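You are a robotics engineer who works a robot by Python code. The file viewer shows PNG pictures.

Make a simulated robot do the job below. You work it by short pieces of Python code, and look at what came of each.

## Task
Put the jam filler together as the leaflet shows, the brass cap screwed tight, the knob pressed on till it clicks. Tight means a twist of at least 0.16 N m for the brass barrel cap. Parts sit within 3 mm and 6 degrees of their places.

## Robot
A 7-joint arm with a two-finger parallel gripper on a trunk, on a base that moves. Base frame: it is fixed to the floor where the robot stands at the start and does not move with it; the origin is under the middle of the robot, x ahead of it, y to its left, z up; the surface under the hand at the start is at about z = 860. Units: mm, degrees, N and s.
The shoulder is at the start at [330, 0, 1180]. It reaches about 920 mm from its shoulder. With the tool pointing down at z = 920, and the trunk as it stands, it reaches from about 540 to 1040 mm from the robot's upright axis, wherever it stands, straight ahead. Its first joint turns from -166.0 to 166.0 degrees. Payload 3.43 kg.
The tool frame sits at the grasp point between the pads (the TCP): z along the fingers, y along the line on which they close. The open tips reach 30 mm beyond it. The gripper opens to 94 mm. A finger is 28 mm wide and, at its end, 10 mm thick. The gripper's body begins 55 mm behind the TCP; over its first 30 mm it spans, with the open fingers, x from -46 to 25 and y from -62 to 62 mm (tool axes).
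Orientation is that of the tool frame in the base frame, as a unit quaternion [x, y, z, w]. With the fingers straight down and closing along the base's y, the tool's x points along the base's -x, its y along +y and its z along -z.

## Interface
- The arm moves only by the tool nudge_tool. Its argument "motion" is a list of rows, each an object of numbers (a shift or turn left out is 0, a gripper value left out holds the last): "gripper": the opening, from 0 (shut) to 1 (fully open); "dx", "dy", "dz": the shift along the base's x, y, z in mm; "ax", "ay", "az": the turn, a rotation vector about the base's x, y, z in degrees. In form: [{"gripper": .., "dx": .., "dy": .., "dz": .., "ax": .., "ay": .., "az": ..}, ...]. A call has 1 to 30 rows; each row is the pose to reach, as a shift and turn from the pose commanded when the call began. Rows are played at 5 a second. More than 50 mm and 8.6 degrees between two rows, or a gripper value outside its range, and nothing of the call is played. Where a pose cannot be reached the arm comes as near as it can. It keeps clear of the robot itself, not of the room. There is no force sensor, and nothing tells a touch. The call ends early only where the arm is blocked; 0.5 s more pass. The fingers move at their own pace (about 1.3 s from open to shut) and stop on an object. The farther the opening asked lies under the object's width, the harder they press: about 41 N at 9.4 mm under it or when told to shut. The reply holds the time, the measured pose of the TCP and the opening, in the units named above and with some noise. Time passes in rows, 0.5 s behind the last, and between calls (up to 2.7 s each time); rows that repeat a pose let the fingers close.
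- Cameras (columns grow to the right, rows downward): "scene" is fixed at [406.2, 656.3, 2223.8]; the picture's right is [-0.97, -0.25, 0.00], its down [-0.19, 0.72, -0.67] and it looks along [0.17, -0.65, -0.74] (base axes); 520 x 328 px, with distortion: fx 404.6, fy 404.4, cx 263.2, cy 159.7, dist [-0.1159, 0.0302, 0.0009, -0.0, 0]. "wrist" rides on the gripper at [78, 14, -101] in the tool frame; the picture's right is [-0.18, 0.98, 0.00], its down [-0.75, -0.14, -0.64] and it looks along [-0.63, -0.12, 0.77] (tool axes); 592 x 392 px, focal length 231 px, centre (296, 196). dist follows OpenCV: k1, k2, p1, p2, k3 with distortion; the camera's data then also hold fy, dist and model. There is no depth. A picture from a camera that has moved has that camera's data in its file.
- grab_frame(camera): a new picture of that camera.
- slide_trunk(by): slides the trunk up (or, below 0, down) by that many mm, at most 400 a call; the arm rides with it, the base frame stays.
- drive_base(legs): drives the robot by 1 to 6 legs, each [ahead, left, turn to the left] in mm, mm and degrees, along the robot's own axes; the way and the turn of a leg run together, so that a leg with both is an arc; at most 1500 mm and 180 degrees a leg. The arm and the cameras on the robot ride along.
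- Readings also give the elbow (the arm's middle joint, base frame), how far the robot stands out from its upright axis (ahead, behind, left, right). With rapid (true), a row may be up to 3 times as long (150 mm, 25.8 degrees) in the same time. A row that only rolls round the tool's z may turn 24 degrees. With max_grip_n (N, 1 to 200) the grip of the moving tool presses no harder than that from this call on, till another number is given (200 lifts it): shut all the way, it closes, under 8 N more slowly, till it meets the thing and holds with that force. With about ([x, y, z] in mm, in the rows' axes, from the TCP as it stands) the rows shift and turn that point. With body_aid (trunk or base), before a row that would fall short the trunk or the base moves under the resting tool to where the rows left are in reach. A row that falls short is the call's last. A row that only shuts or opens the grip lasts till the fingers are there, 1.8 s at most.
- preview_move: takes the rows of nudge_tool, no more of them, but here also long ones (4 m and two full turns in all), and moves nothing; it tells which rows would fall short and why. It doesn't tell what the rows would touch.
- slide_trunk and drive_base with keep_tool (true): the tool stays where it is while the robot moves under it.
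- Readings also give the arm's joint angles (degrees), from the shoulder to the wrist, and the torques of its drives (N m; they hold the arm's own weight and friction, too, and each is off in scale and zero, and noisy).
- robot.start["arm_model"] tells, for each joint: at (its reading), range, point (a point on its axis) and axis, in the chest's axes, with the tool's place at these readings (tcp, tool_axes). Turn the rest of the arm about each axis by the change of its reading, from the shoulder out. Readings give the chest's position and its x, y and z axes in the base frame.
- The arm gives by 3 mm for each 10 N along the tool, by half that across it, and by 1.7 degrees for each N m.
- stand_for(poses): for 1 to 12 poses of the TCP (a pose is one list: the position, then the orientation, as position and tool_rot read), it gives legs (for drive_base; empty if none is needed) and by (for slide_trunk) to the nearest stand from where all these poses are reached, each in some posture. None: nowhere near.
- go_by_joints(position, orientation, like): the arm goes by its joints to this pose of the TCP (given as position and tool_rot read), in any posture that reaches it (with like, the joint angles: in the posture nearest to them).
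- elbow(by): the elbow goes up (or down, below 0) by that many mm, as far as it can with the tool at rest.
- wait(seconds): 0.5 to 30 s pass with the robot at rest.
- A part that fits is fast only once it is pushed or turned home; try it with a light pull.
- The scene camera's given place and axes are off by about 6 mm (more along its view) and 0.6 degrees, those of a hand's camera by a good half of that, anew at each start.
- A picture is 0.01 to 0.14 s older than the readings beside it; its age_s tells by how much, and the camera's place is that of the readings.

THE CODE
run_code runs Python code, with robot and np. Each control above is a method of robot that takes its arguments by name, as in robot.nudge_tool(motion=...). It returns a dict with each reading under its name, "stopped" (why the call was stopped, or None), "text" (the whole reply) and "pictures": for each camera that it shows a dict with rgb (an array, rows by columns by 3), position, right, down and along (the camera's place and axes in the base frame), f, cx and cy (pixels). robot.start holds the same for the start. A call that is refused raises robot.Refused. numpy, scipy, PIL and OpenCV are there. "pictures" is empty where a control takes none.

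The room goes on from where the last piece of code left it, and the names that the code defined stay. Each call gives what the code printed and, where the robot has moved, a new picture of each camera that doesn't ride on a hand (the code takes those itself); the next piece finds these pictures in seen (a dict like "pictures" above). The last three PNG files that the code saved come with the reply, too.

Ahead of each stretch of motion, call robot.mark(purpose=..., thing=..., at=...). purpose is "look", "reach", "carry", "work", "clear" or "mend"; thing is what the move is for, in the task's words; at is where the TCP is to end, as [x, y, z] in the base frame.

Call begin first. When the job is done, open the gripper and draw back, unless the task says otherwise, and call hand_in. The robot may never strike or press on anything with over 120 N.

Request:
begin()

```text
The code runs in /workdir/runs/start0.
t: 0.0
position: [594.0, -276.6, 1139.9]
tool_rot: [-0.001, 1.0, 0.0, 0.0]
finger_gap: 94.1
joint angles: [100.0, 89.9, -57.6, 131.3, 112.7, -113.8, 36.1]
joint torques: [0.46, 12.57, 5.21, -2.39, -1.13, 0.03, 0.18]
elbow: [295.4, -370.3, 1199.0]
trunk travel left (down, up): [-375.0, 235.0]
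robot x, y, heading: [0.1, 1.3, -0.0]
stands out: [643.0, 450.0, 290.0, 444.0]
chest position: [329.6, -0.5, 1180.5]
chest axes: [[1.0, 0.0, -0.0001], [0.0, 1.0, 0.0001], [0.0001, -0.0001, 1.0]]
at 0 s; pictures: scene
```

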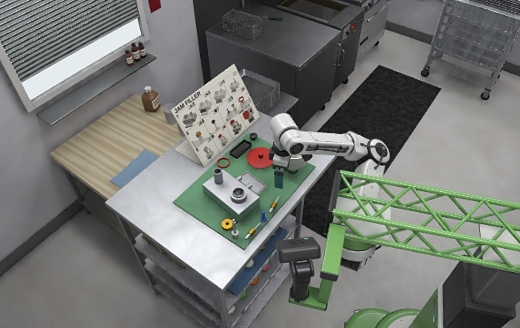

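```python
from PIL import Image
import cv2, json
print({k:(v if k!='pictures' else None) for k,v in robot.start.items()})
r=robot.grab_frame(camera="wrist")
p=r['pictures']['wrist']
print({k:v for k,v in p.items() if k!='rgb'})
Image.fromarray(p['rgb']).resize((1184,784),Image.LANCZOS).save('w0.png')
r=robot.grab_frame(camera="scene")
s=r['pictures']['scene']
print({k:v for k,v in s.items() if k!='rgb'})
Image.fromarray(s['rgb']).crop((150,50,330,260)).resize((1080,1260),Image.LANCZOS).save('s0.png')
```

```text
{'stopped': None, 'text': 't: 0.0\nposition: [594.0, -276.6, 1139.9]\ntool_rot: [-0.001, 1.0, 0.0, 0.0]\nfinger_gap: 94.1\njoint angles: [100.0, 89.9, -57.6, 131.3, 112.7, -113.8, 36.1]\njoint torques: [0.46, 12.57, 5.21, -2.39, -1.13, 0.03, 0.18]\nelbow: [295.4, -370.3, 1199.0]\ntrunk travel left (down, up): [-375.0, 235.0]\nrobot x, y, heading: [0.1, 1.3, -0.0]\nstands out: [643.0, 450.0, 290.0, 444.0]\nchest position: [329.6, -0.5, 1180.5]\nchest axes: [[1.0, 0.0, -0.0001], [0.0, 1.0, 0.0001], [0.0001, -0.0001, 1.0]]', 't': 0.0, 'position': [594.0, -276.6, 1139.9], 'tool_rot': [-0.001, 1.0, 0.0, 0.0], 'finger_gap': 94.1, 'joint angles': [100.0, 89.9, -57.6, 131.3, 112.7, -113.8, 36.1], 'joint torques': [0.46, 12.57, 5.21, -2.39, -1.13, 0.03, 0.18], 'elbow': [295.4, -370.3, 1199.0], 'trunk travel left (down, up)': [-375.0, 235.0], 'robot x, y, heading': [0.1, 1.3, -0.0], 'stands out': [643.0, 450.0, 290.0, 444.0], 'chest position': [329.6, -0.5, 1180.5], 'chest axes': [[1.0, 0.0, -0.0001], [0.0, 1.0, 0.0001], [0.0001, -0.0001, 1.0]], 'pictures': None, 'arm_model': {'at': [100.05, 89.92, -57.59, 131.32, 112.7, -113.78, 36.08], 'range': [[-164.0, 164.0], [-66.0, 124.0], [-147.0, 147.0], [2.0, 147.0], [-164.0, 164.0], [-115.0, 115.0], [-172.0, 172.0]], 'point': [[-0.2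, 0.1, 100.3], [-0.1, 0.1, 0.3], [-19.6, -109.5, 0.1], [-33.7, -370.8, 19.9], [59.8, -345.4, 75.6], [263.3, -277.0, 165.8], [263.3, -277.0, 95.8]], 'axis': [[0.0001, -0.0001, -1.0], [-0.9847, 0.1745, -0.0001], [-0.1745, -0.9847, -0.0013], [-0.528, 0.0925, 0.8442], [0.7394, 0.539, 0.4034], [0.5891, -0.808, -0.0002], [0.0001, 0.0003, -1.0]], 'slides': [False, False, False, False, False, False, False], 'tcp': [263.3, -277.0, -39.2], 'tool_axes': [[-1.0, -0.0003, -0.0001], [-0.0003, 1.0, 0.0003], [0.0001, 0.0003, -1.0]]}}
{'position': array([ 515.2, -264.2, 1241.4]), 'right': array([1.84e-01, 9.83e-01, 8.00e-04]), 'down': array([ 0.7532, -0.1415,  0.6425]), 'along': array([ 0.6316, -0.1177, -0.7663]), 'f': 230.6, 'cx': 296.0, 'cy': 196.0, 'age_s': 0.046}
{'position': array([ 406.2,  656.3, 2223.8]), 'right': array([-0.967 , -0.2549,  0.    ]), 'down': array([-0.1886,  0.7155, -0.6727]), 'along': array([ 0.1714, -0.6504, -0.74  ]), 'f': 404.6, 'cx': 263.2, 'cy': 159.7, 'fy': 404.4, 'dist': array([-0.1159,  0.0302,  0.0009, -0.    ,  0.    ]), 'model': 'radial', 'age_s': 0.102}
at 0 s; pictures: w0.png, s0.png
```

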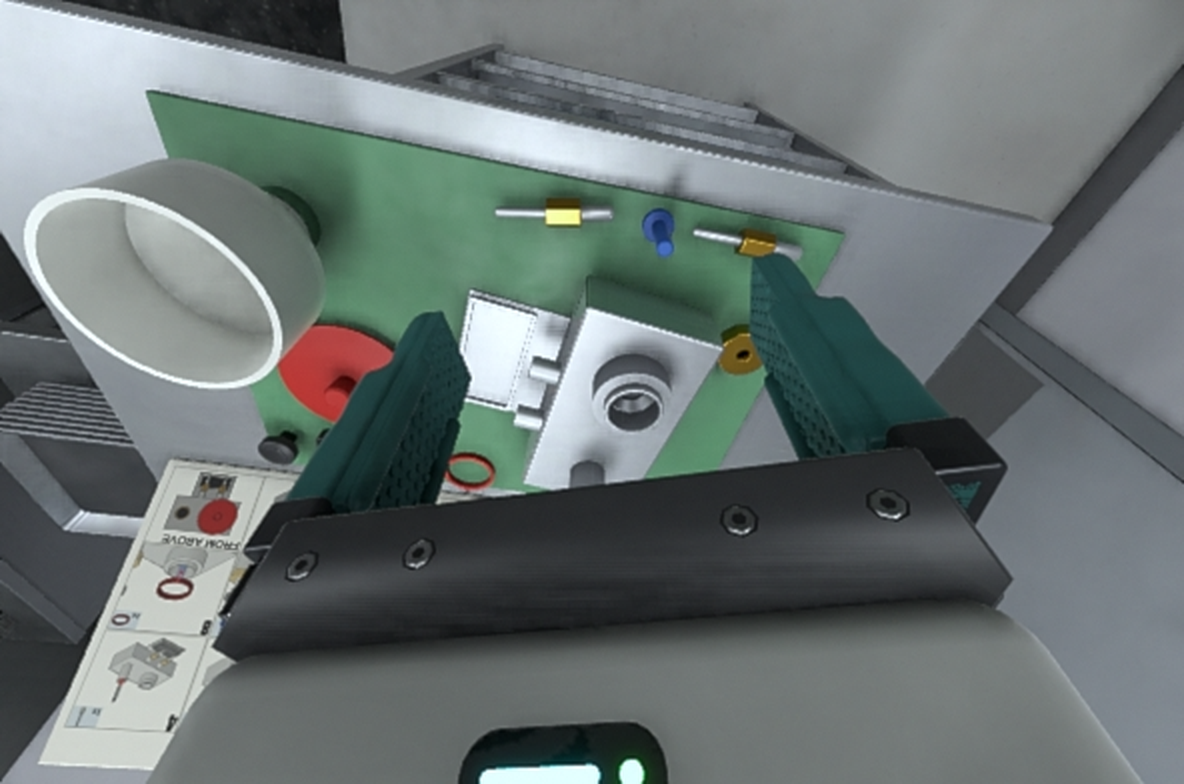

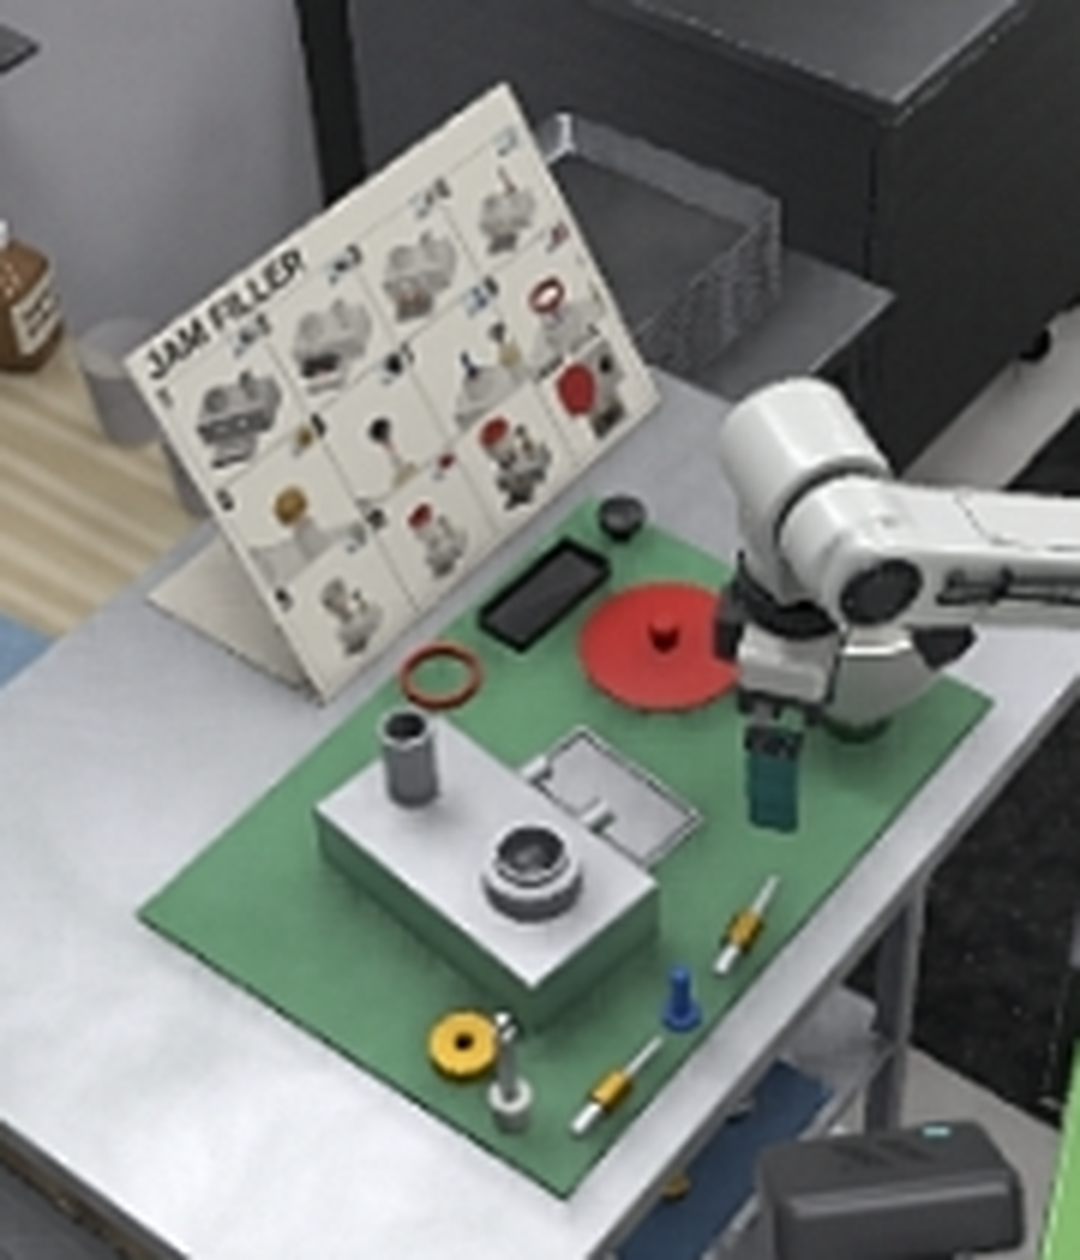

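```python
from scipy.spatial.transform import Rotation as R
def grab(cam,n=1):
    ps=[robot.grab_frame(camera=cam) for i in range(n)]
    p=dict(ps[-1]['pictures'][cam])
    p['rgb']=np.mean([q['pictures'][cam]['rgb'].astype(float) for q in ps],0)
    for k in ['position','right','down','along']:
        p[k]=np.mean([q['pictures'][cam][k] for q in ps],0)
    p['tcp']=np.mean([q['position'] for q in ps],0) if 'position' in ps[0] else None
    p['rot']=ps[-1].get('tool_rot')
    return p
def ray(p,u,v):
    if 'dist' in p:
        K=np.array([[p['f'],0,p['cx']],[0,p.get('fy',p['f']),p['cy']],[0,0,1]])
        x,y=cv2.undistortPoints(np.array([[[u,v]]],float),K,np.array(p['dist']))[0,0]
    else:
        x,y=(u-p['cx'])/p['f'],(v-p['cy'])/p['f']
    d=p['along']+x*p['right']+y*p['down']
    return d/np.linalg.norm(d)
def bp(p,u,v,z):
    d=ray(p,u,v); t=(z-p['position'][2])/d[2]
    return p['position']+t*d
def proj(p,X):
    X=np.atleast_2d(np.array(X,float))-p['position']
    x=X@p['right']/(X@p['along']); y=X@p['down']/(X@p['along'])
    if 'dist' in p:
        k1,k2,p1,p2,k3=p['dist']; r2=x*x+y*y; c=1+k1*r2+k2*r2**2+k3*r2**3
        x,y=x*c+2*p1*x*y+p2*(r2+2*x*x), y*c+p1*(r2+2*y*y)+2*p2*x*y
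    return np.c_[p['cx']+p['f']*x,p['cy']+p.get('fy',p['f'])*y]
def tri(obs):
    A=np.zeros((3,3));b=np.zeros(3)
    for p,u,v in obs:
        d=ray(p,u,v);M=np.eye(3)-np.outer(d,d);A+=M;b+=M@p['position']
    X=np.linalg.solve(A,b)
    return X,[np.round(proj(p,X)[0]-[u,v],1) for p,u,v in obs]
def show(p,name,box=None,s=2,rot=False,grid=False,gam=1.0):
    im=np.clip(p['rgb'],0,255)
    if gam!=1: im=255*(im/255)**gam
    im=Image.fromarray(im.astype(np.uint8))
    if box is None: box=(0,0,im.width,im.height)
    im=im.crop(box); im=im.resize((int(im.width*s),int(im.height*s)),Image.BICUBIC)
    if grid:
        from PIL import ImageDraw
        d=ImageDraw.Draw(im); st=grid
        for u in range((box[0]//st+1)*st,box[2],st):
            x=(u+0.5-box[0])*s; d.line([(x,0),(x,8)],fill=(255,0,255)); d.text((x+2,8),str(u),fill=(255,0,255))
            for v in range((box[1]//st+1)*st,box[3],st):
                y=(v+0.5-box[1])*s; d.ellipse([x-1,y-1,x+1,y+1],fill=(255,0,255))
        for v in range((box[1]//st+1)*st,box[3],st):
            y=(v+0.5-box[1])*s; d.line([(0,y),(8,y)],fill=(255,0,255)); d.text((10,y-5),str(v),fill=(255,0,255))
    if rot: im=im.rotate(180)
    im.save(name)
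S0=grab('scene',12); W0=grab('wrist',8)
print(r.keys())
c=lambda x,y:(150+x/6-0.5,50+y/6-0.5)
for n,(x,y),z in [('leaf BL',(322,703),860),('leaf BR',(660,405),860),('mat1',(140,915),862),('mat2',(567,1195),862),('mat3',(992,703),862),('mat4',(590,497),862),('ring',(441,677),865),('tray',(545,595),868),('knob',(620,520),875),('lid',(663,648),865),('cap',(464,1043),872),('piston',(511,1115),865),('blue',(682,1017),865),('n1',(745,930),868),('n2',(612,1090),868),('hopper',(858,728),862)]:
    print(n,bp(S0,*c(x,y),z).round(0))
show(S0,'s0.png',(165,55,270,175),10)
show(W0,'w0.png',(0,30,470,270),3)
```

```text
dict_keys(['stopped', 'text', 'taken', 'pictures'])
leaf BL [ 972. -433.  860.]
leaf BR [ 814. -819.  860.]
mat1 [1026. -213.  862.]
mat2 [676. -79. 862.]
mat3 [ 487. -559.  862.]
mat4 [ 839. -695.  862.]
ring [ 892. -476.  865.]
tray [ 841. -575.  868.]
knob [ 805. -663.  875.]
lid [ 738. -547.  865.]
cap [ 772. -166.  872.]
piston [ 727. -125.  865.]
blue [ 639. -227.  865.]
n1 [ 615. -305.  868.]
n2 [ 668. -158.  868.]
hopper [ 579. -509.  862.]
at 0 s; pictures: s0.png, w0.png
```

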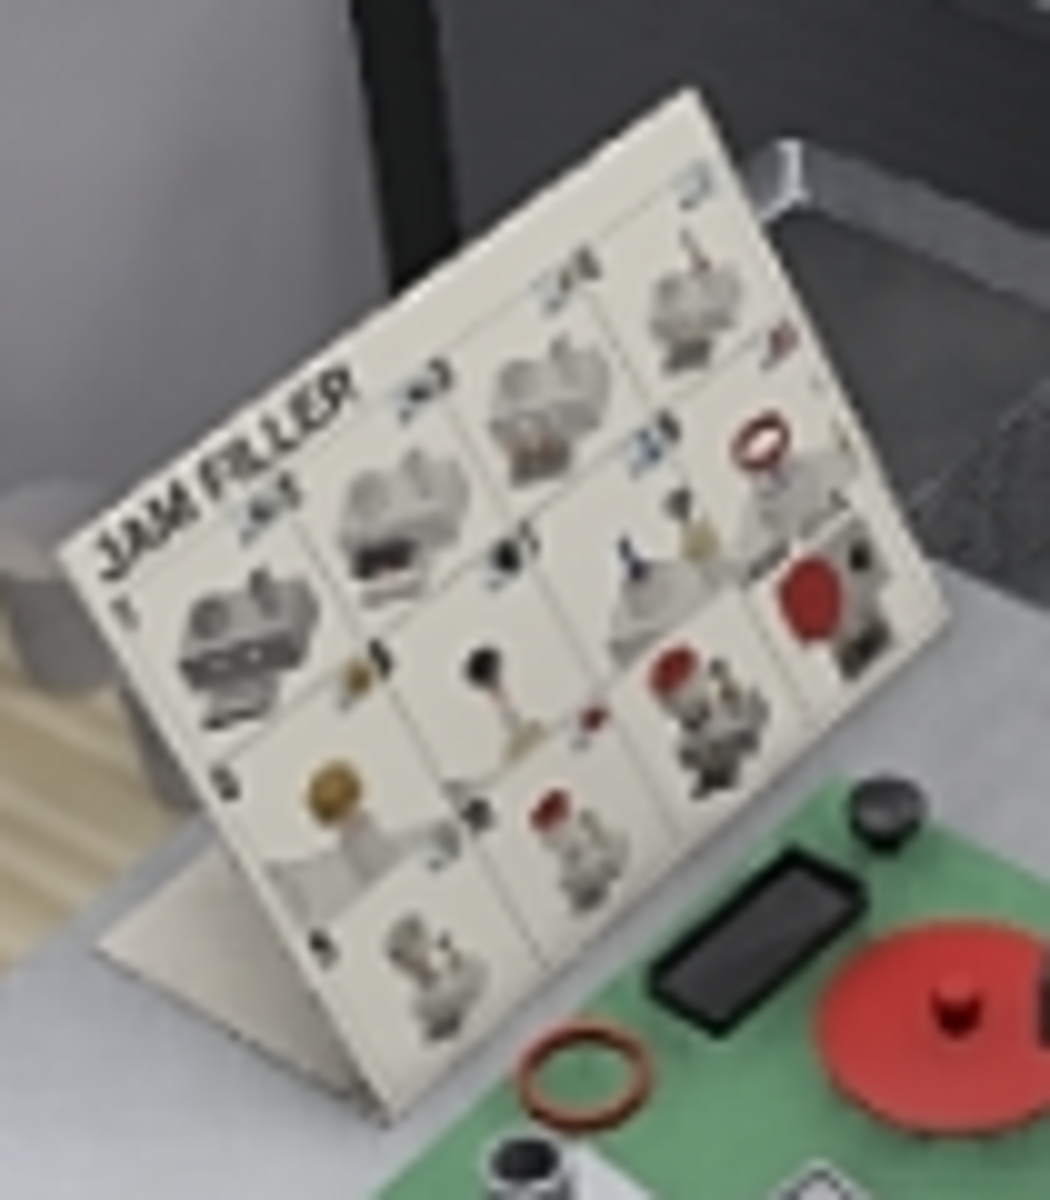

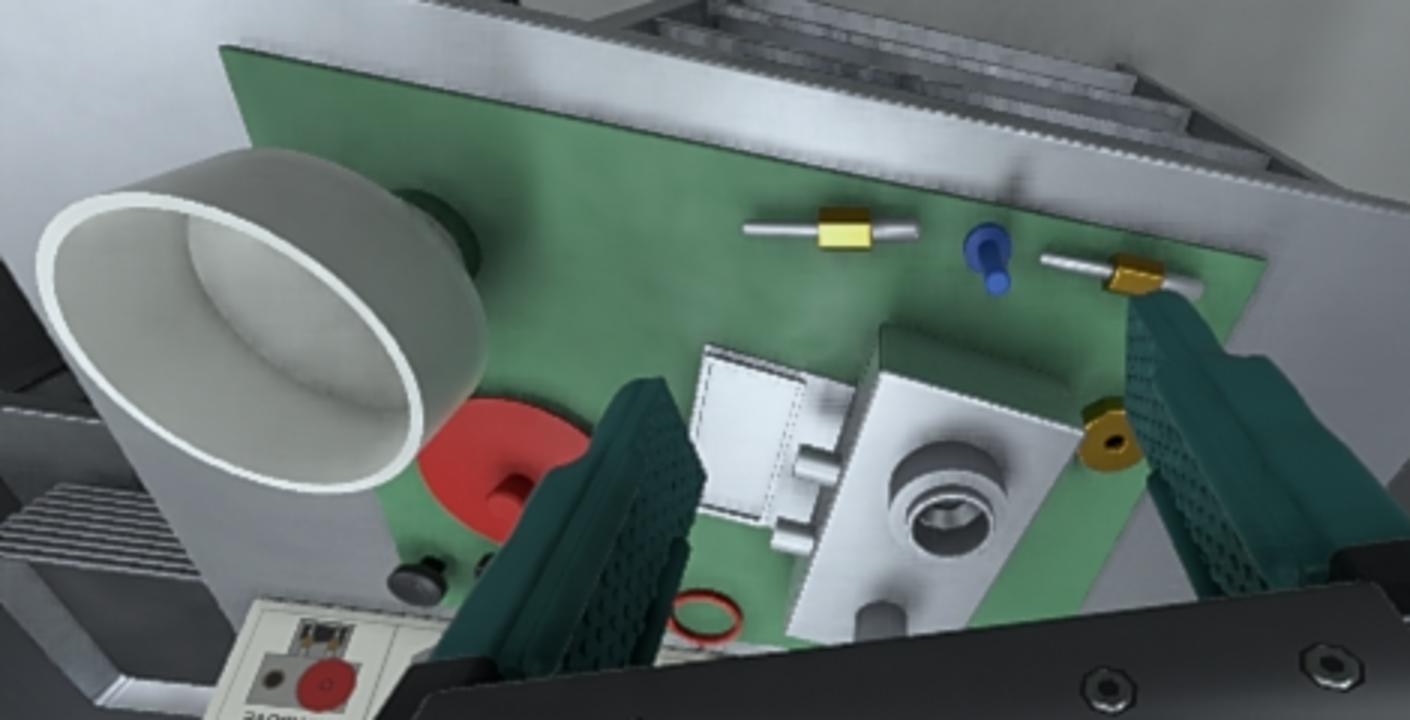

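```python
c=lambda x,y:(165+x/10-0.5,55+y/10-0.5)
print(tri([(S0,*c(690,90)),(W0,19.5,382)]))
print(tri([(S0,*c(952,615)),(W0,253/3-.5,30+600/3-.5)]))
print(tri([(S0,*c(885,808)),(W0,415/3-.5,30+582/3-.5)]))
print(tri([(S0,*c(585,1076)),(W0,703/3-.5,30+615/3-.5)]))
c6=lambda x,y:(150+x/6-0.5,50+y/6-0.5)
print('mat3',tri([(S0,*c6(992,703)),(W0,220/3-.5,30+46/3-.5)]))
print('mat2',tri([(S0,*c6(567,1195)),(W0,1267/3-.5,30+260/3-.5)]))
print('body corner',tri([(S0,*c6(535,982)),(W0,1083/3-.5,30+432/3-.5)]))
print('body corner2',tri([(S0,*c6(657,882)),(W0,882/3-.5,30+371/3-.5)]))
print('neck',tri([(S0,*c6(531,853)),(W0,950/3-.5,30+523/3-.5)]))
print('cap',tri([(S0,*c6(464,1043)),(W0,1115/3-.5,30+442/3-.5)]))
print('blue top',tri([(S0,*c6(680,972)),(W0,997/3-.5,30+283/3-.5)]))
print('n1',tri([(S0,*c6(745,930)),(W0,845/3-.5,30+230/3-.5)]))
show(S0,'s0.png',None,2.5)
```

```text
(array([ 947.05282563, -858.02354884, 1135.00530509]), [array([ 0.5, -0.3]), array([ 2.3, -0.7])])
(array([ 800.98501036, -781.26891322,  904.89254453]), [array([ 0.4, -0.3]), array([ 1.6, -0.1])])
(array([ 792.94398451, -635.4195911 ,  917.21155494]), [array([ 0.5, -1.1]), array([ 3.3, -1.1])])
(array([ 890.5927369 , -474.15683932,  883.45718009]), [array([-0. , -2.1]), array([ 3., -3.])])
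mat3 (array([ 496.99742209, -726.14581007,  676.75976865]), [array([ 0.2, -0.2]), array([1.1, 0.3])])
mat2 (array([685.4847658 , -83.5352397 , 861.79341526]), [array([-2.1, -1.5]), array([ 1.7, -6.5])])
body corner (array([ 735.80778537, -195.94350991,  926.68306213]), [array([-1.6, -1.9]), array([ 2. , -5.8])])
body corner2 (array([ 680.85938143, -296.10767427,  924.12375992]), [array([-1.5, -1.8]), array([ 1.8, -6.1])])
neck (array([ 758.22473541, -272.52483331,  961.26790653]), [array([-1. , -2.1]), array([ 2.5, -5.2])])
cap (array([ 778.52638335, -166.90208506,  882.54015056]), [array([-1.7, -2.1]), array([ 2. , -5.5])])
blue top (array([ 649.88105677, -234.73109242,  912.67755844]), [array([-1.8, -1.4]), array([ 1.2, -6.6])])
n1 (array([ 623.75334184, -306.94376817,  872.18713185]), [array([-1.9, -1.3]), array([ 0.4, -6.8])])
at 0 s; pictures: s0.png
```

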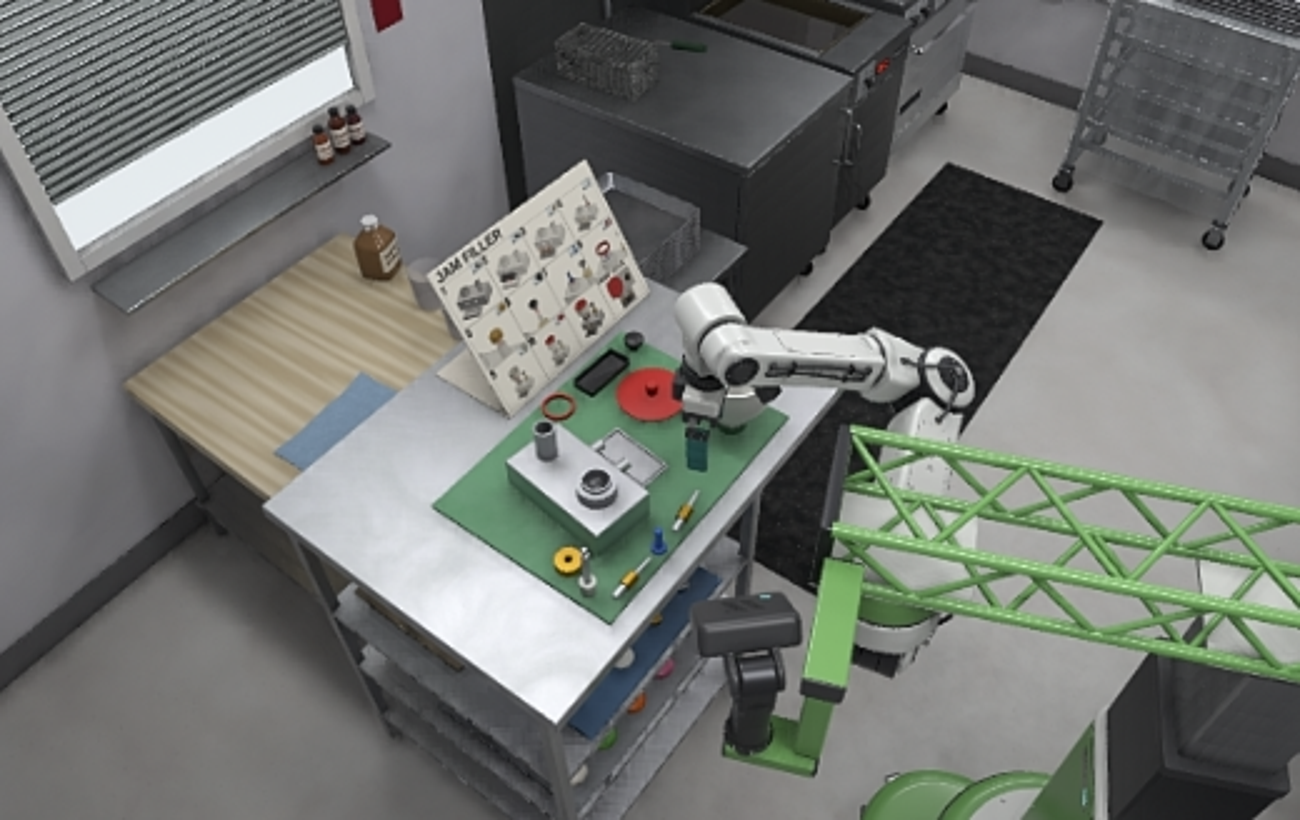

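```python
from scipy.spatial.transform import Slerp
R0=R.from_quat([0,1,0,0])
CMD={'p':np.array([594.0,-276.7,1140.2]),'R':R.from_quat([0,1,0,0]),'g':1.0}
def ori(yaw=0,tilt=0,roll=0):
    # yaw about base z; tilt>0 swings the fingers forward (away from the camera side)
    return R.from_euler('z',yaw,degrees=True)*R.from_euler('y',-tilt,degrees=True)*R.from_euler('x',roll,degrees=True)*R0
def mkrows(wps,v=40,w=7.5,ease=True,start=None):
    # wps: list of (pos,Rot,grip or None); polyline, corners rounded lightly, resampled
    st=start or CMD
    P=[st['p']];Q=[st['R']];G=[st['g']]
    for p,q,g in wps:
        P.append(np.array(p,float) if p is not None else P[-1]);Q.append(q if q is not None else Q[-1]);G.append(G[-1] if g is None else g)
    L=[max(np.linalg.norm(P[i+1]-P[i])/v,np.degrees((Q[i+1]*Q[i].inv()).magnitude())/w,1e-3) for i in range(len(P)-1)]
    cum=np.r_[0,np.cumsum(L)];T=cum[-1]
    if ease and T>1.5:
        n=int(np.ceil(T+1)); sp=np.ones(n); sp[0]=0.55; sp[-1]=0.45
        s=np.cumsum(sp)/sp.sum()*T
    else:
        n=max(1,int(np.ceil(T))); s=np.arange(1,n+1)/n*T
    sl=Slerp(cum,R.concatenate(Q)); rows=[]
    for t in np.clip(s,0,T):
        p=np.array([np.interp(t,cum,[x[k] for x in P]) for k in range(3)])-st['p']
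        a=np.degrees((sl(t)*st['R'].inv()).as_rotvec()); g=float(np.interp(t,cum,G))
        rows.append(dict(dx=float(p[0]),dy=float(p[1]),dz=float(p[2]),ax=float(a[0]),ay=float(a[1]),az=float(a[2]),gripper=g))
    return rows,dict(p=P[-1],R=Q[-1],g=G[-1])
LAST={}
def rep(r):
    global LAST
    LAST=r
    q=R.from_quat(r['tool_rot'])
    print('t',r['t'],'pos',r['position'],'err',(np.array(r['position'])-CMD['p']).round(1),'rot err',np.degrees((q*CMD['R'].inv()).as_rotvec()).round(2),'gap',r['finger_gap'],'stopped',r['stopped'])
    print('  J',r['joint angles'],'T',r['joint torques'],'elbow',r['elbow'],'chest',r['chest position'])
def go(wps,v=40,w=7.5,ease=True,hold=0,**kw):
    rows,end=mkrows(wps,v,w,ease)
    rows+= [rows[-1]]*hold
    assert len(rows)<=30,len(rows)
    r=robot.nudge_tool(motion=rows,**kw)
    CMD.update(end); rep(r)
    if r['stopped']: print(r['text'])
    return r
def pv(wps,start=None,**k):
    rows,end=mkrows(wps,start=start,**k)
    r=robot.preview_move(motion=rows); print(len(rows),r['text']); return r
CAMP=np.array([78,14,-101.])
def camfor(p,q):
    return dict(position=np.array(p)+q.apply(CAMP),right=q.apply([-0.184,0.983,0]),down=q.apply([-.7532,-.1415,-.6425]),along=q.apply([-.6316,-.1177,.7663]),f=230.6,cx=296,cy=196)
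LC=np.array([[972,-433,860],[814,-819,860],[947,-872,1135],[1105,-486,1135.]])
for cam,tilt,yaw in [((730,-540,1130),25,-12),((760,-570,1130),40,-14),((770,-575,1140),58,-16)]:
    q=ori(yaw,tilt); p=np.array(cam)-q.apply(CAMP)
    print(p.round(0),proj(camfor(p,q),LC).round(0).tolist())
    pv([(p,q,None)])
for n,uv in [('tableFL',(555/2.5,720/2.5)),('tableFR',(835/2.5,395/2.5))]: print(n,bp(S0,*uv,860).round(0))
print(bp(S0,865/2.5,800/2.5,200),bp(S0,920/2.5,772/2.5,200),bp(S0,745/2.5,615/2.5,1500),bp(S0,745/2.5,615/2.5,1300))
```

```text
[ 838. -577. 1071.] [[429.0, 55.0], [84.0, 69.0], [110.0, 326.0], [440.0, 297.0]]
11 every row is in reach
[ 878. -614. 1103.] [[500.0, -112.0], [-3.0, -68.0], [123.0, 264.0], [463.0, 223.0]]
13 would fall short: row 13 (row 13: the arm is stretched; short by 5.0 mm and 0.0 degrees; the last pose is in reach with the trunk moved by 50.0 mm; with body_aid the robot looks for a place from which the rows are in reach)
[ 888. -623. 1153.] [[690.0, -601.0], [-298.0, -414.0], [121.0, 189.0], [469.0, 134.0]]
13 every row is in reach
tableFL [707.  94. 860.]
tableFR [ 411. -635.  860.]
[ 191.59980579 -170.90264845  200.        ] [  88.5350463  -256.58650084  200.        ] [ 444.89440088  231.59178848 1500.        ] [ 455.58641549  114.23665957 1300.        ]
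at 0 s; pictures: scene
```

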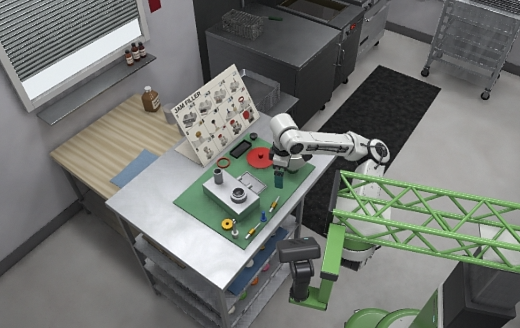

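```python
q=ori(-14,30); p=np.array((745,-560,1125))-q.apply(CAMP)
robot.mark(purpose="look",thing="leaflet",at=p.tolist())
go([(p,q,None)])
W1=grab('wrist',10); S1=grab('scene',6)
show(W1,'w1.png',None,2.5,rot=True)
```

```text
t 3.2 pos [852.1, -598.6, 1076.5] err [-4.1  3.5 -0. ] rot err [0.07 0.72 0.32] gap 94.1 stopped None
  J [58.6, 93.5, -70.5, 22.4, 84.8, -73.5, -24.0] T [0.28, 21.51, 0.98, 2.91, -1.05, 0.77, 0.2] elbow [554.0, -294.8, 1218.6] chest [330.2, 0.4, 1184.2]
at 3 s; pictures: scene, w1.png
```

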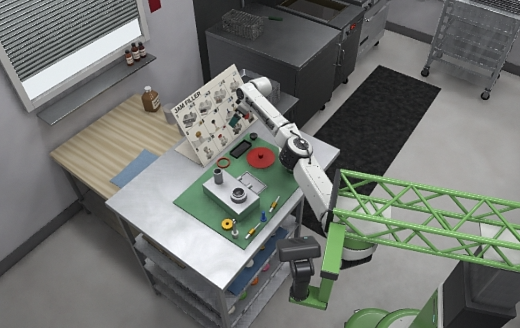

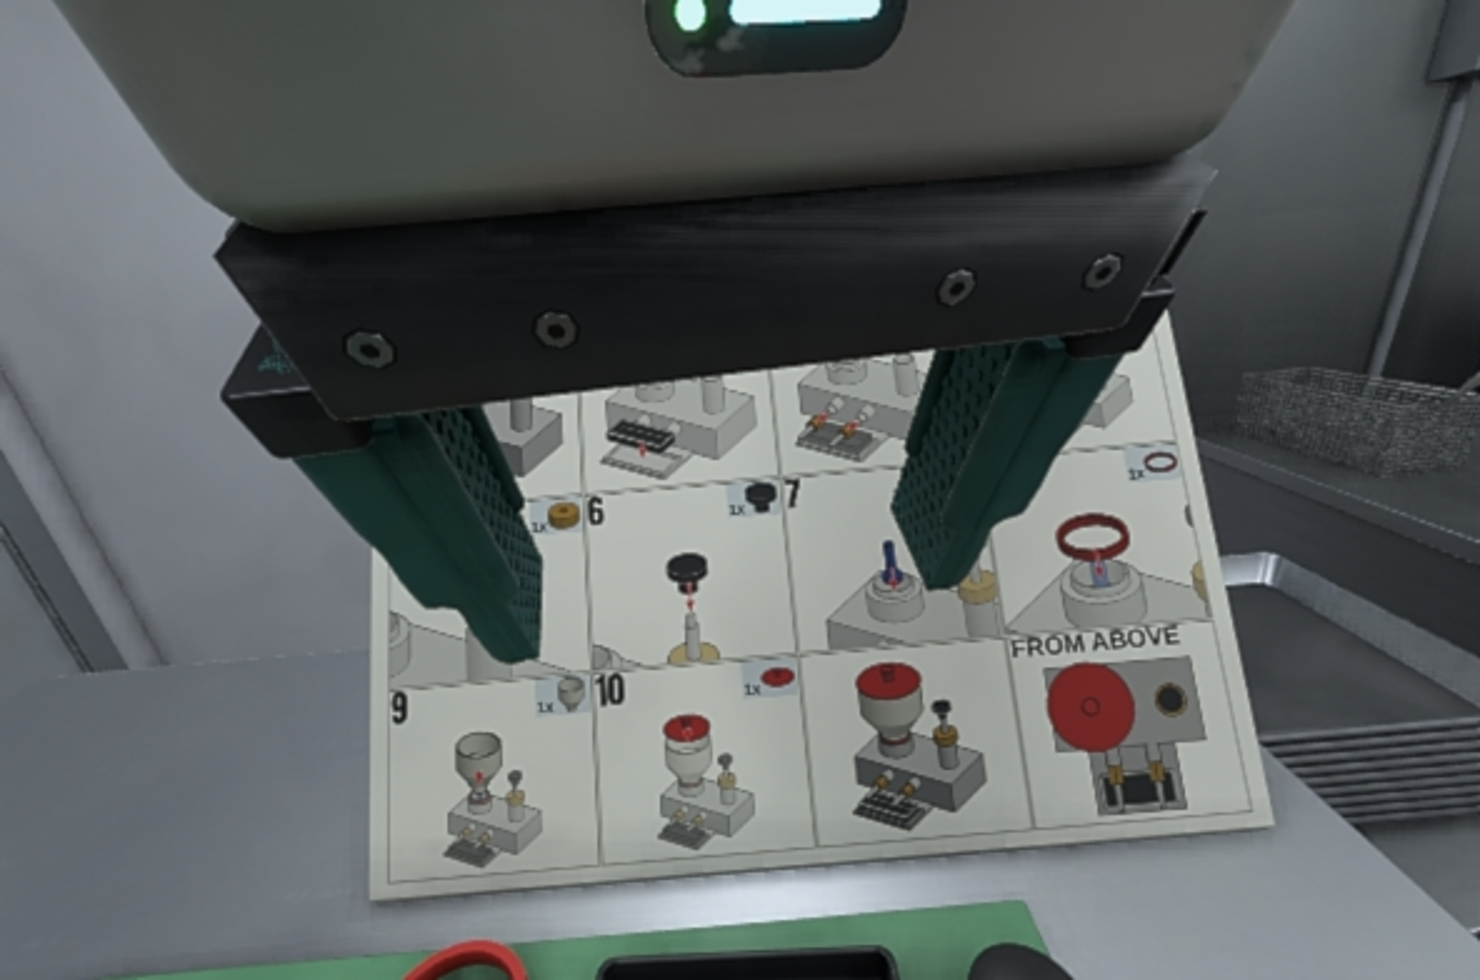

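```python
show(W1,'w1.png',(70,30,460,260),4,rot=True,gam=0.8)
cr=lambda x,y:(592-x/2.5-0.5,392-y/2.5-0.5)
BL=bp(W1,*cr(370,900),861);BR=bp(W1,*cr(1275,825),861);print(BL,BR,np.linalg.norm(BL-BR))
print(tri([(W1,*cr(1275,825)),(W0,253/3-.5,30+600/3-.5)]))
print(tri([(W1,*cr(1091,707)),(W0,325/3-.5,30+685/3-.5)]))
print(tri([(W1,*cr(1171,700)),(W0,274/3-.5,30+679/3-.5)]))
show(S1,'s1.png',(190,120,330,260),8)
print(W1['position'],CMD['p']+CMD['R'].apply(CAMP))
```

```text
[ 991.22522417 -445.14724588  861.        ] [ 831.35592668 -844.75242822  861.        ] 430.39806462258866
(array([ 826.36777801, -830.5286932 ,  874.86459077]), [array([-0.7,  0.1]), array([ 0.4, -0. ])])
(array([ 877.10799333, -770.77141854,  926.65874965]), [array([-0.4, -0.1]), array([0.2, 0. ])])
(array([ 864.96289547, -806.61025702,  924.88332408]), [array([-0.1, -0. ]), array([0., 0.])])
[ 741.  -556.3 1127.2] [ 745. -560. 1125.]
at 3 s; pictures: w1.png, s1.png
```

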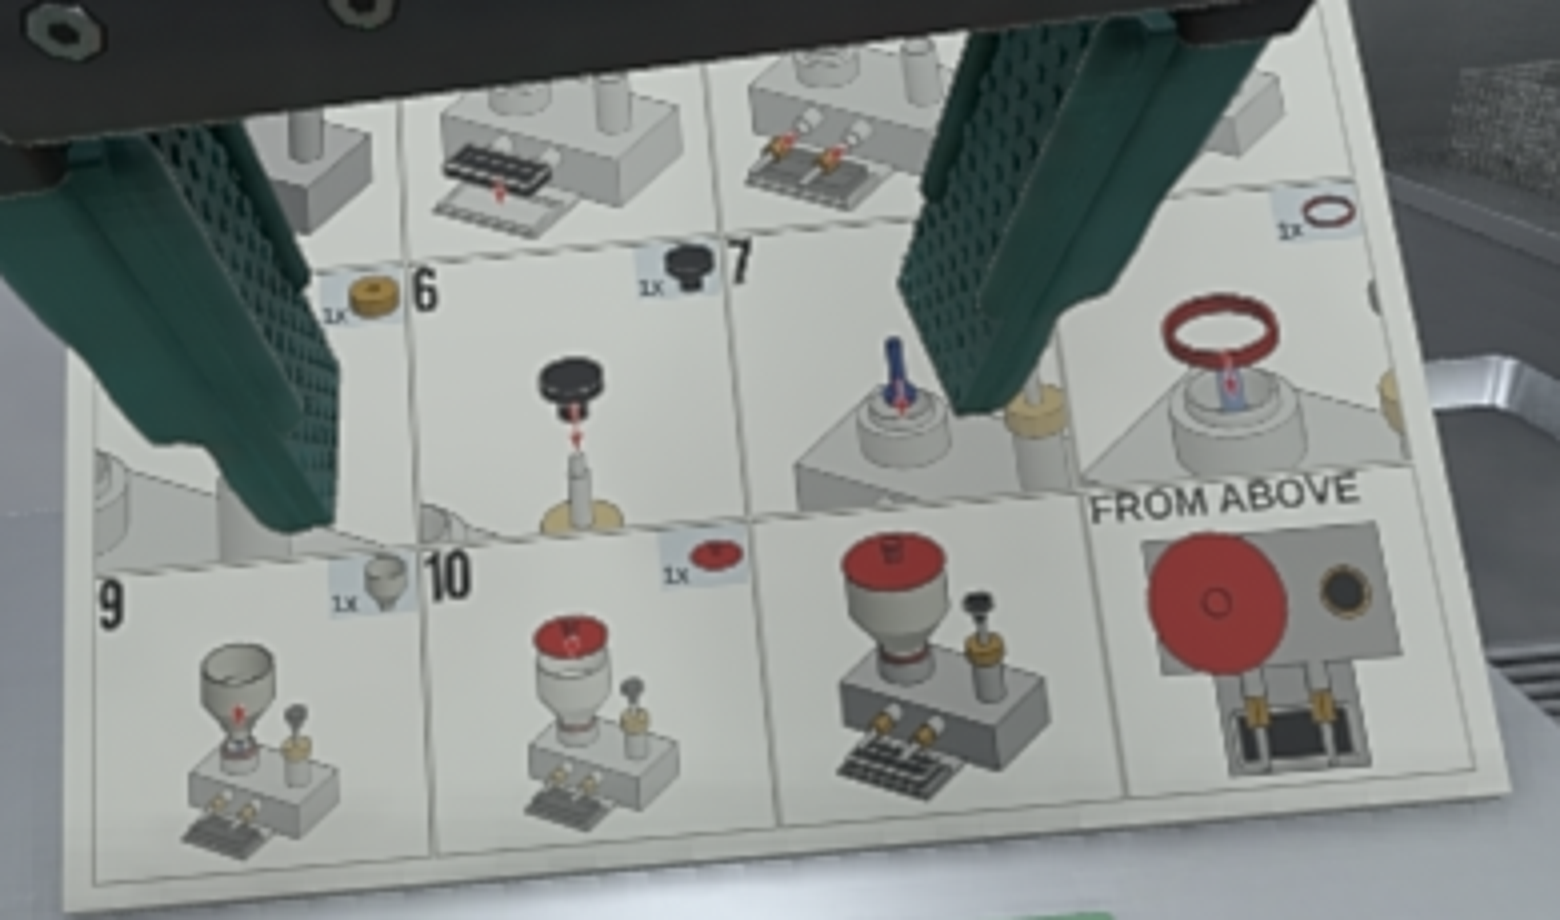

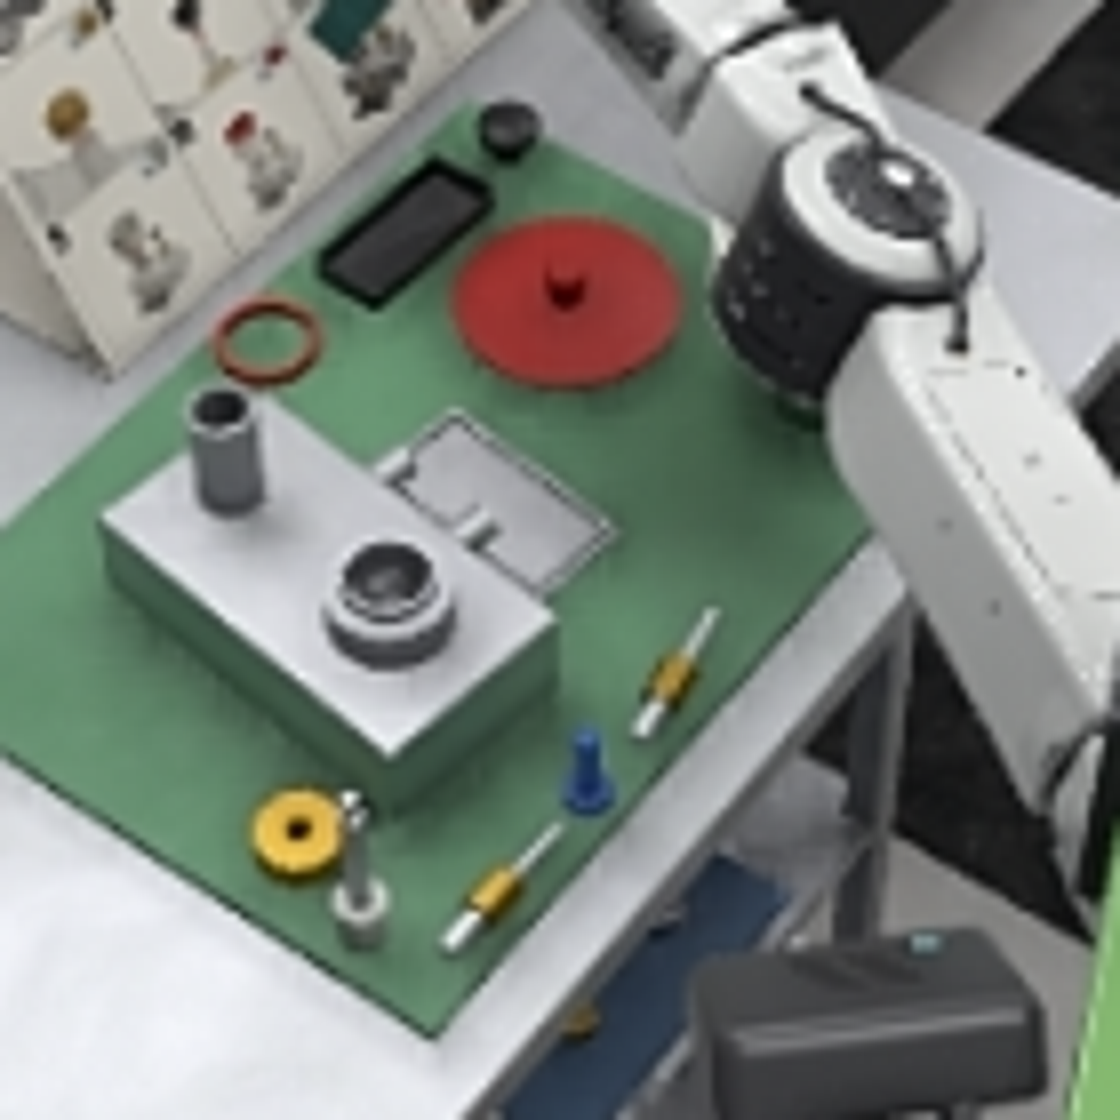

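```python
for uv in [(800,585),(757,560),(948,163),(1101,222)]: print('runner',bp(S0,uv[0]/2.5,uv[1]/2.5,0).round(0))
c8=lambda x,y:(190+x/8-0.5,120+y/8-0.5)
for n,xy,z in [('b1',(103,518),924),('b2',(390,752),924),('b3',(557,618),924),('barrel',(220,410),975),('neck',(387,572),958),('sp1',(400,466),905),('sp2',(480,525),905),('h1',(455,410),866),('h2',(613,525),866),('t1',(320,262),872),('t2',(438,157),872),('t3',(495,198),872),('t4',(375,306),872)]:
    print(n,bp(S1,*c8(*xy),z).round(0))
poses=[]
for p,yaw in [((815,-675,885),-20),((905,-485,885),-20),((850,-585,885),70),((590,-520,1000),-20),((735,-130,900),-20),((624,-307,885),80),((675,-162,885),75),((860,-330,1050),-20),((760,-272,1150),-20),((745,-375,910),62)]:
    poses.append(list(p)+ori(yaw).as_quat().tolist())
print(robot.stand_for(poses=poses))
```

```text
runner [ 406. -770.    0.]
runner [ 528. -817.    0.]
runner [  155. -2773.     0.]
runner [ -418. -2556.     0.]
b1 [ 915. -290.  924.]
b2 [ 729. -189.  924.]
b3 [ 672. -288.  924.]
barrel [ 862. -334.  975.]
neck [ 754. -269.  958.]
sp1 [ 782. -377.  905.]
sp2 [ 730. -350.  905.]
h1 [ 776. -454.  866.]
h2 [ 671. -398.  866.]
t1 [ 881. -537.  872.]
t2 [ 840. -636.  872.]
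t3 [ 798. -612.  872.]
t4 [ 840. -512.  872.]
{'stopped': None, 'text': 'legs: [[75.0, -300.0, 0.0]]\nby: 0.0', 'legs': [[75.0, -300.0, 0.0]], 'by': 0.0, 'pictures': {}}
at 3 s; pictures: scene
```

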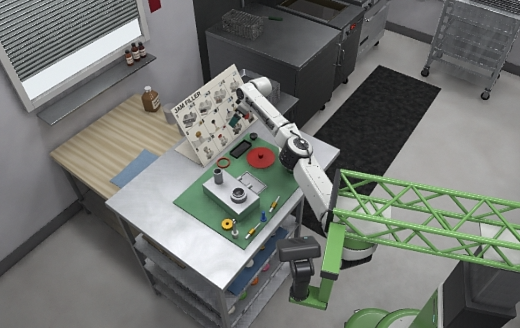

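```python
robot.mark(purpose="look",thing="leaflet",at=[852,-599,1077])
r=robot.drive_base(legs=[[35,-290,0]],keep_tool=True)
print(r['text'])
CMD['p']=np.array(r['position']);CMD['R']=R.from_quat(r['tool_rot'])
W2=grab('wrist',8);S2=grab('scene',6)
show(W2,'w2.png',None,2,rot=True)
```

```text
t: 4.4
position: [852.1, -598.7, 1076.5]
tool_rot: [0.115, 0.961, -0.031, 0.251]
finger_gap: 94.1
joint angles: [49.9, 96.4, -66.4, 4.4, 82.6, -73.2, -33.4]
joint torques: [0.96, 20.75, -0.69, 4.85, -0.87, 0.49, 0.2]
elbow: [593.9, -269.9, 1240.9]
trunk travel left (down, up): [-381.0, 229.0]
robot x, y, heading: [1.3, -8.2, -0.2]
stands out: [890.0, 450.0, 300.0, 651.0]
chest position: [331.5, -10.3, 1185.1]
chest axes: [[1.0, 0.0002, -0.0002], [-0.0002, 1.0, 0.0001], [0.0002, -0.0001, 1.0]]
cut short: leg 1
at 4 s; pictures: scene, w2.png
```

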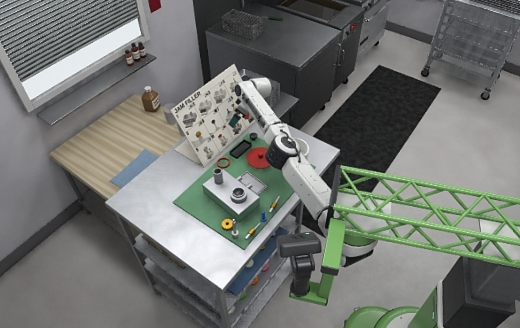

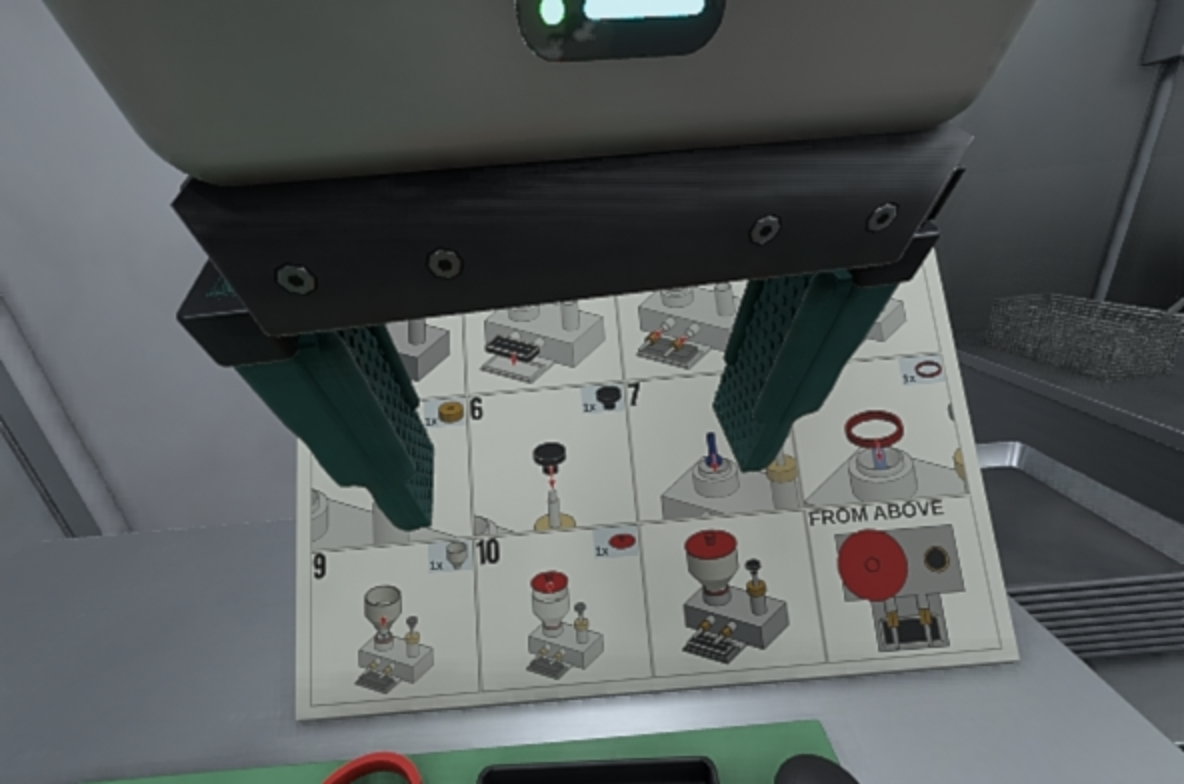

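```python
q=ori(-16,57); p=np.array((775,-575,1135))-q.apply(CAMP)
print(p, np.linalg.norm(p-q.apply([0,0,205])-np.array([331,-10,1185])))
r=pv([(p,q,None)])
if 'every row' in r['text']:
    robot.mark(purpose="look",thing="leaflet",at=p.tolist())
    go([(p,q,None)])
    W3=grab('wrist',10)
    show(W3,'w3.png',(40,0,560,260),3,rot=True,gam=0.8)
```

```text
[ 893.40161827 -623.51530981 1145.40776176] 695.2743520205618
5 every row is in reach
t 7.8 pos [893.1, -622.4, 1145.6] err [-0.3  1.1  0.2] rot err [ 0.02 -0.07  0.05] gap 94.1 stopped None
  J [42.3, 84.1, 28.9, 36.3, 6.2, -72.5, -41.8] T [0.65, 21.3, -3.48, 10.12, 0.04, 0.98, 0.14] elbow [592.4, -273.9, 1179.5] chest [332.0, -11.7, 1185.6]
at 8 s; pictures: scene, w3.png
```

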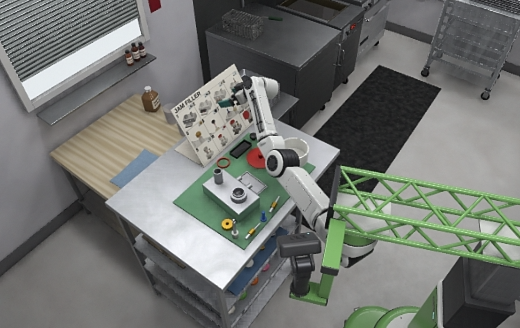

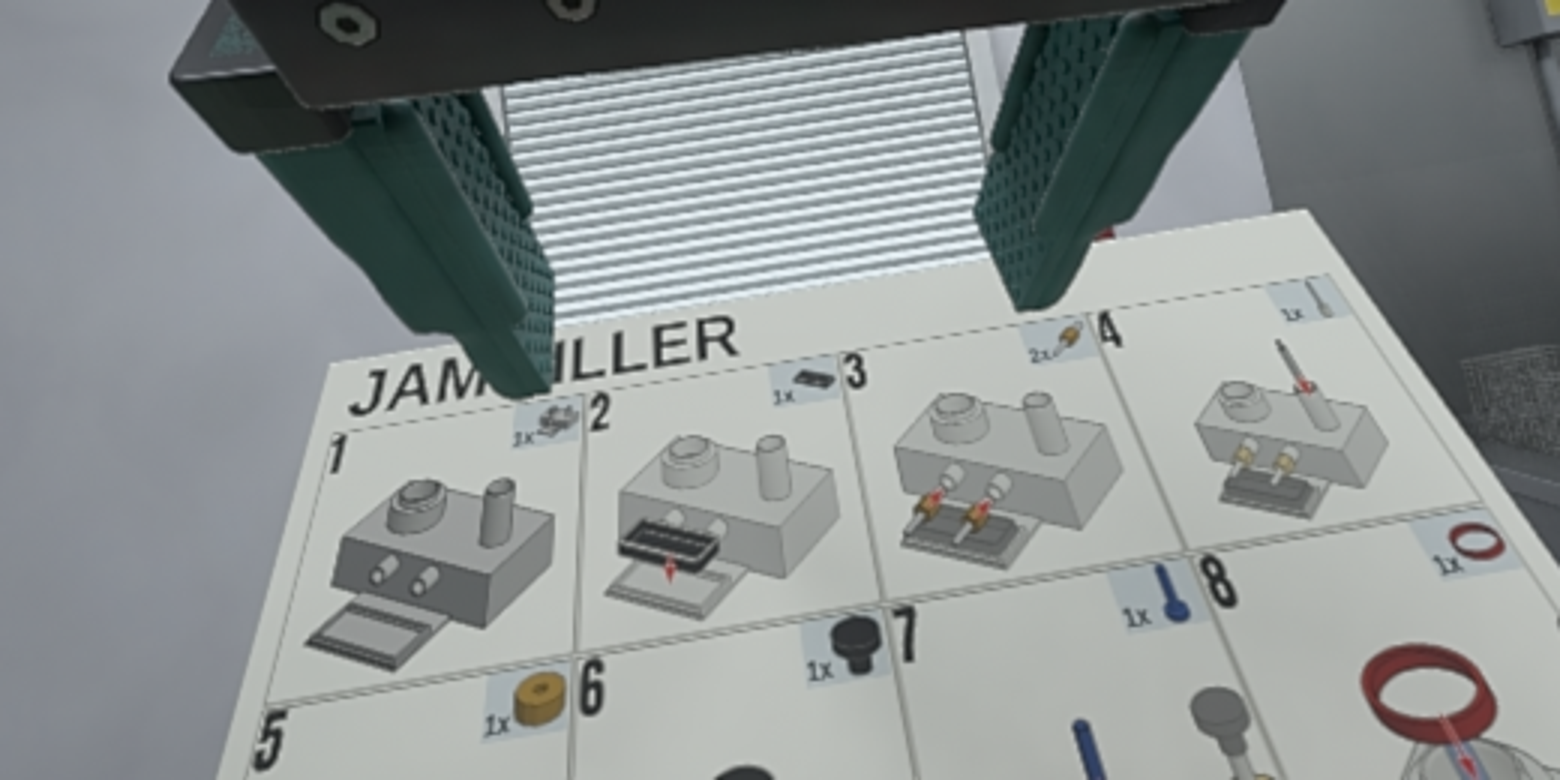

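```python
show(W3,'w3a.png',(60,50,290,180),7,rot=True)
show(W3,'w3b.png',(260,20,480,160),7,rot=True)
show(W1,'w1b.png',(85,50,260,150),9,rot=True)
```

```text
at 8 s; pictures: w3a.png, w3b.png, w1b.png
```

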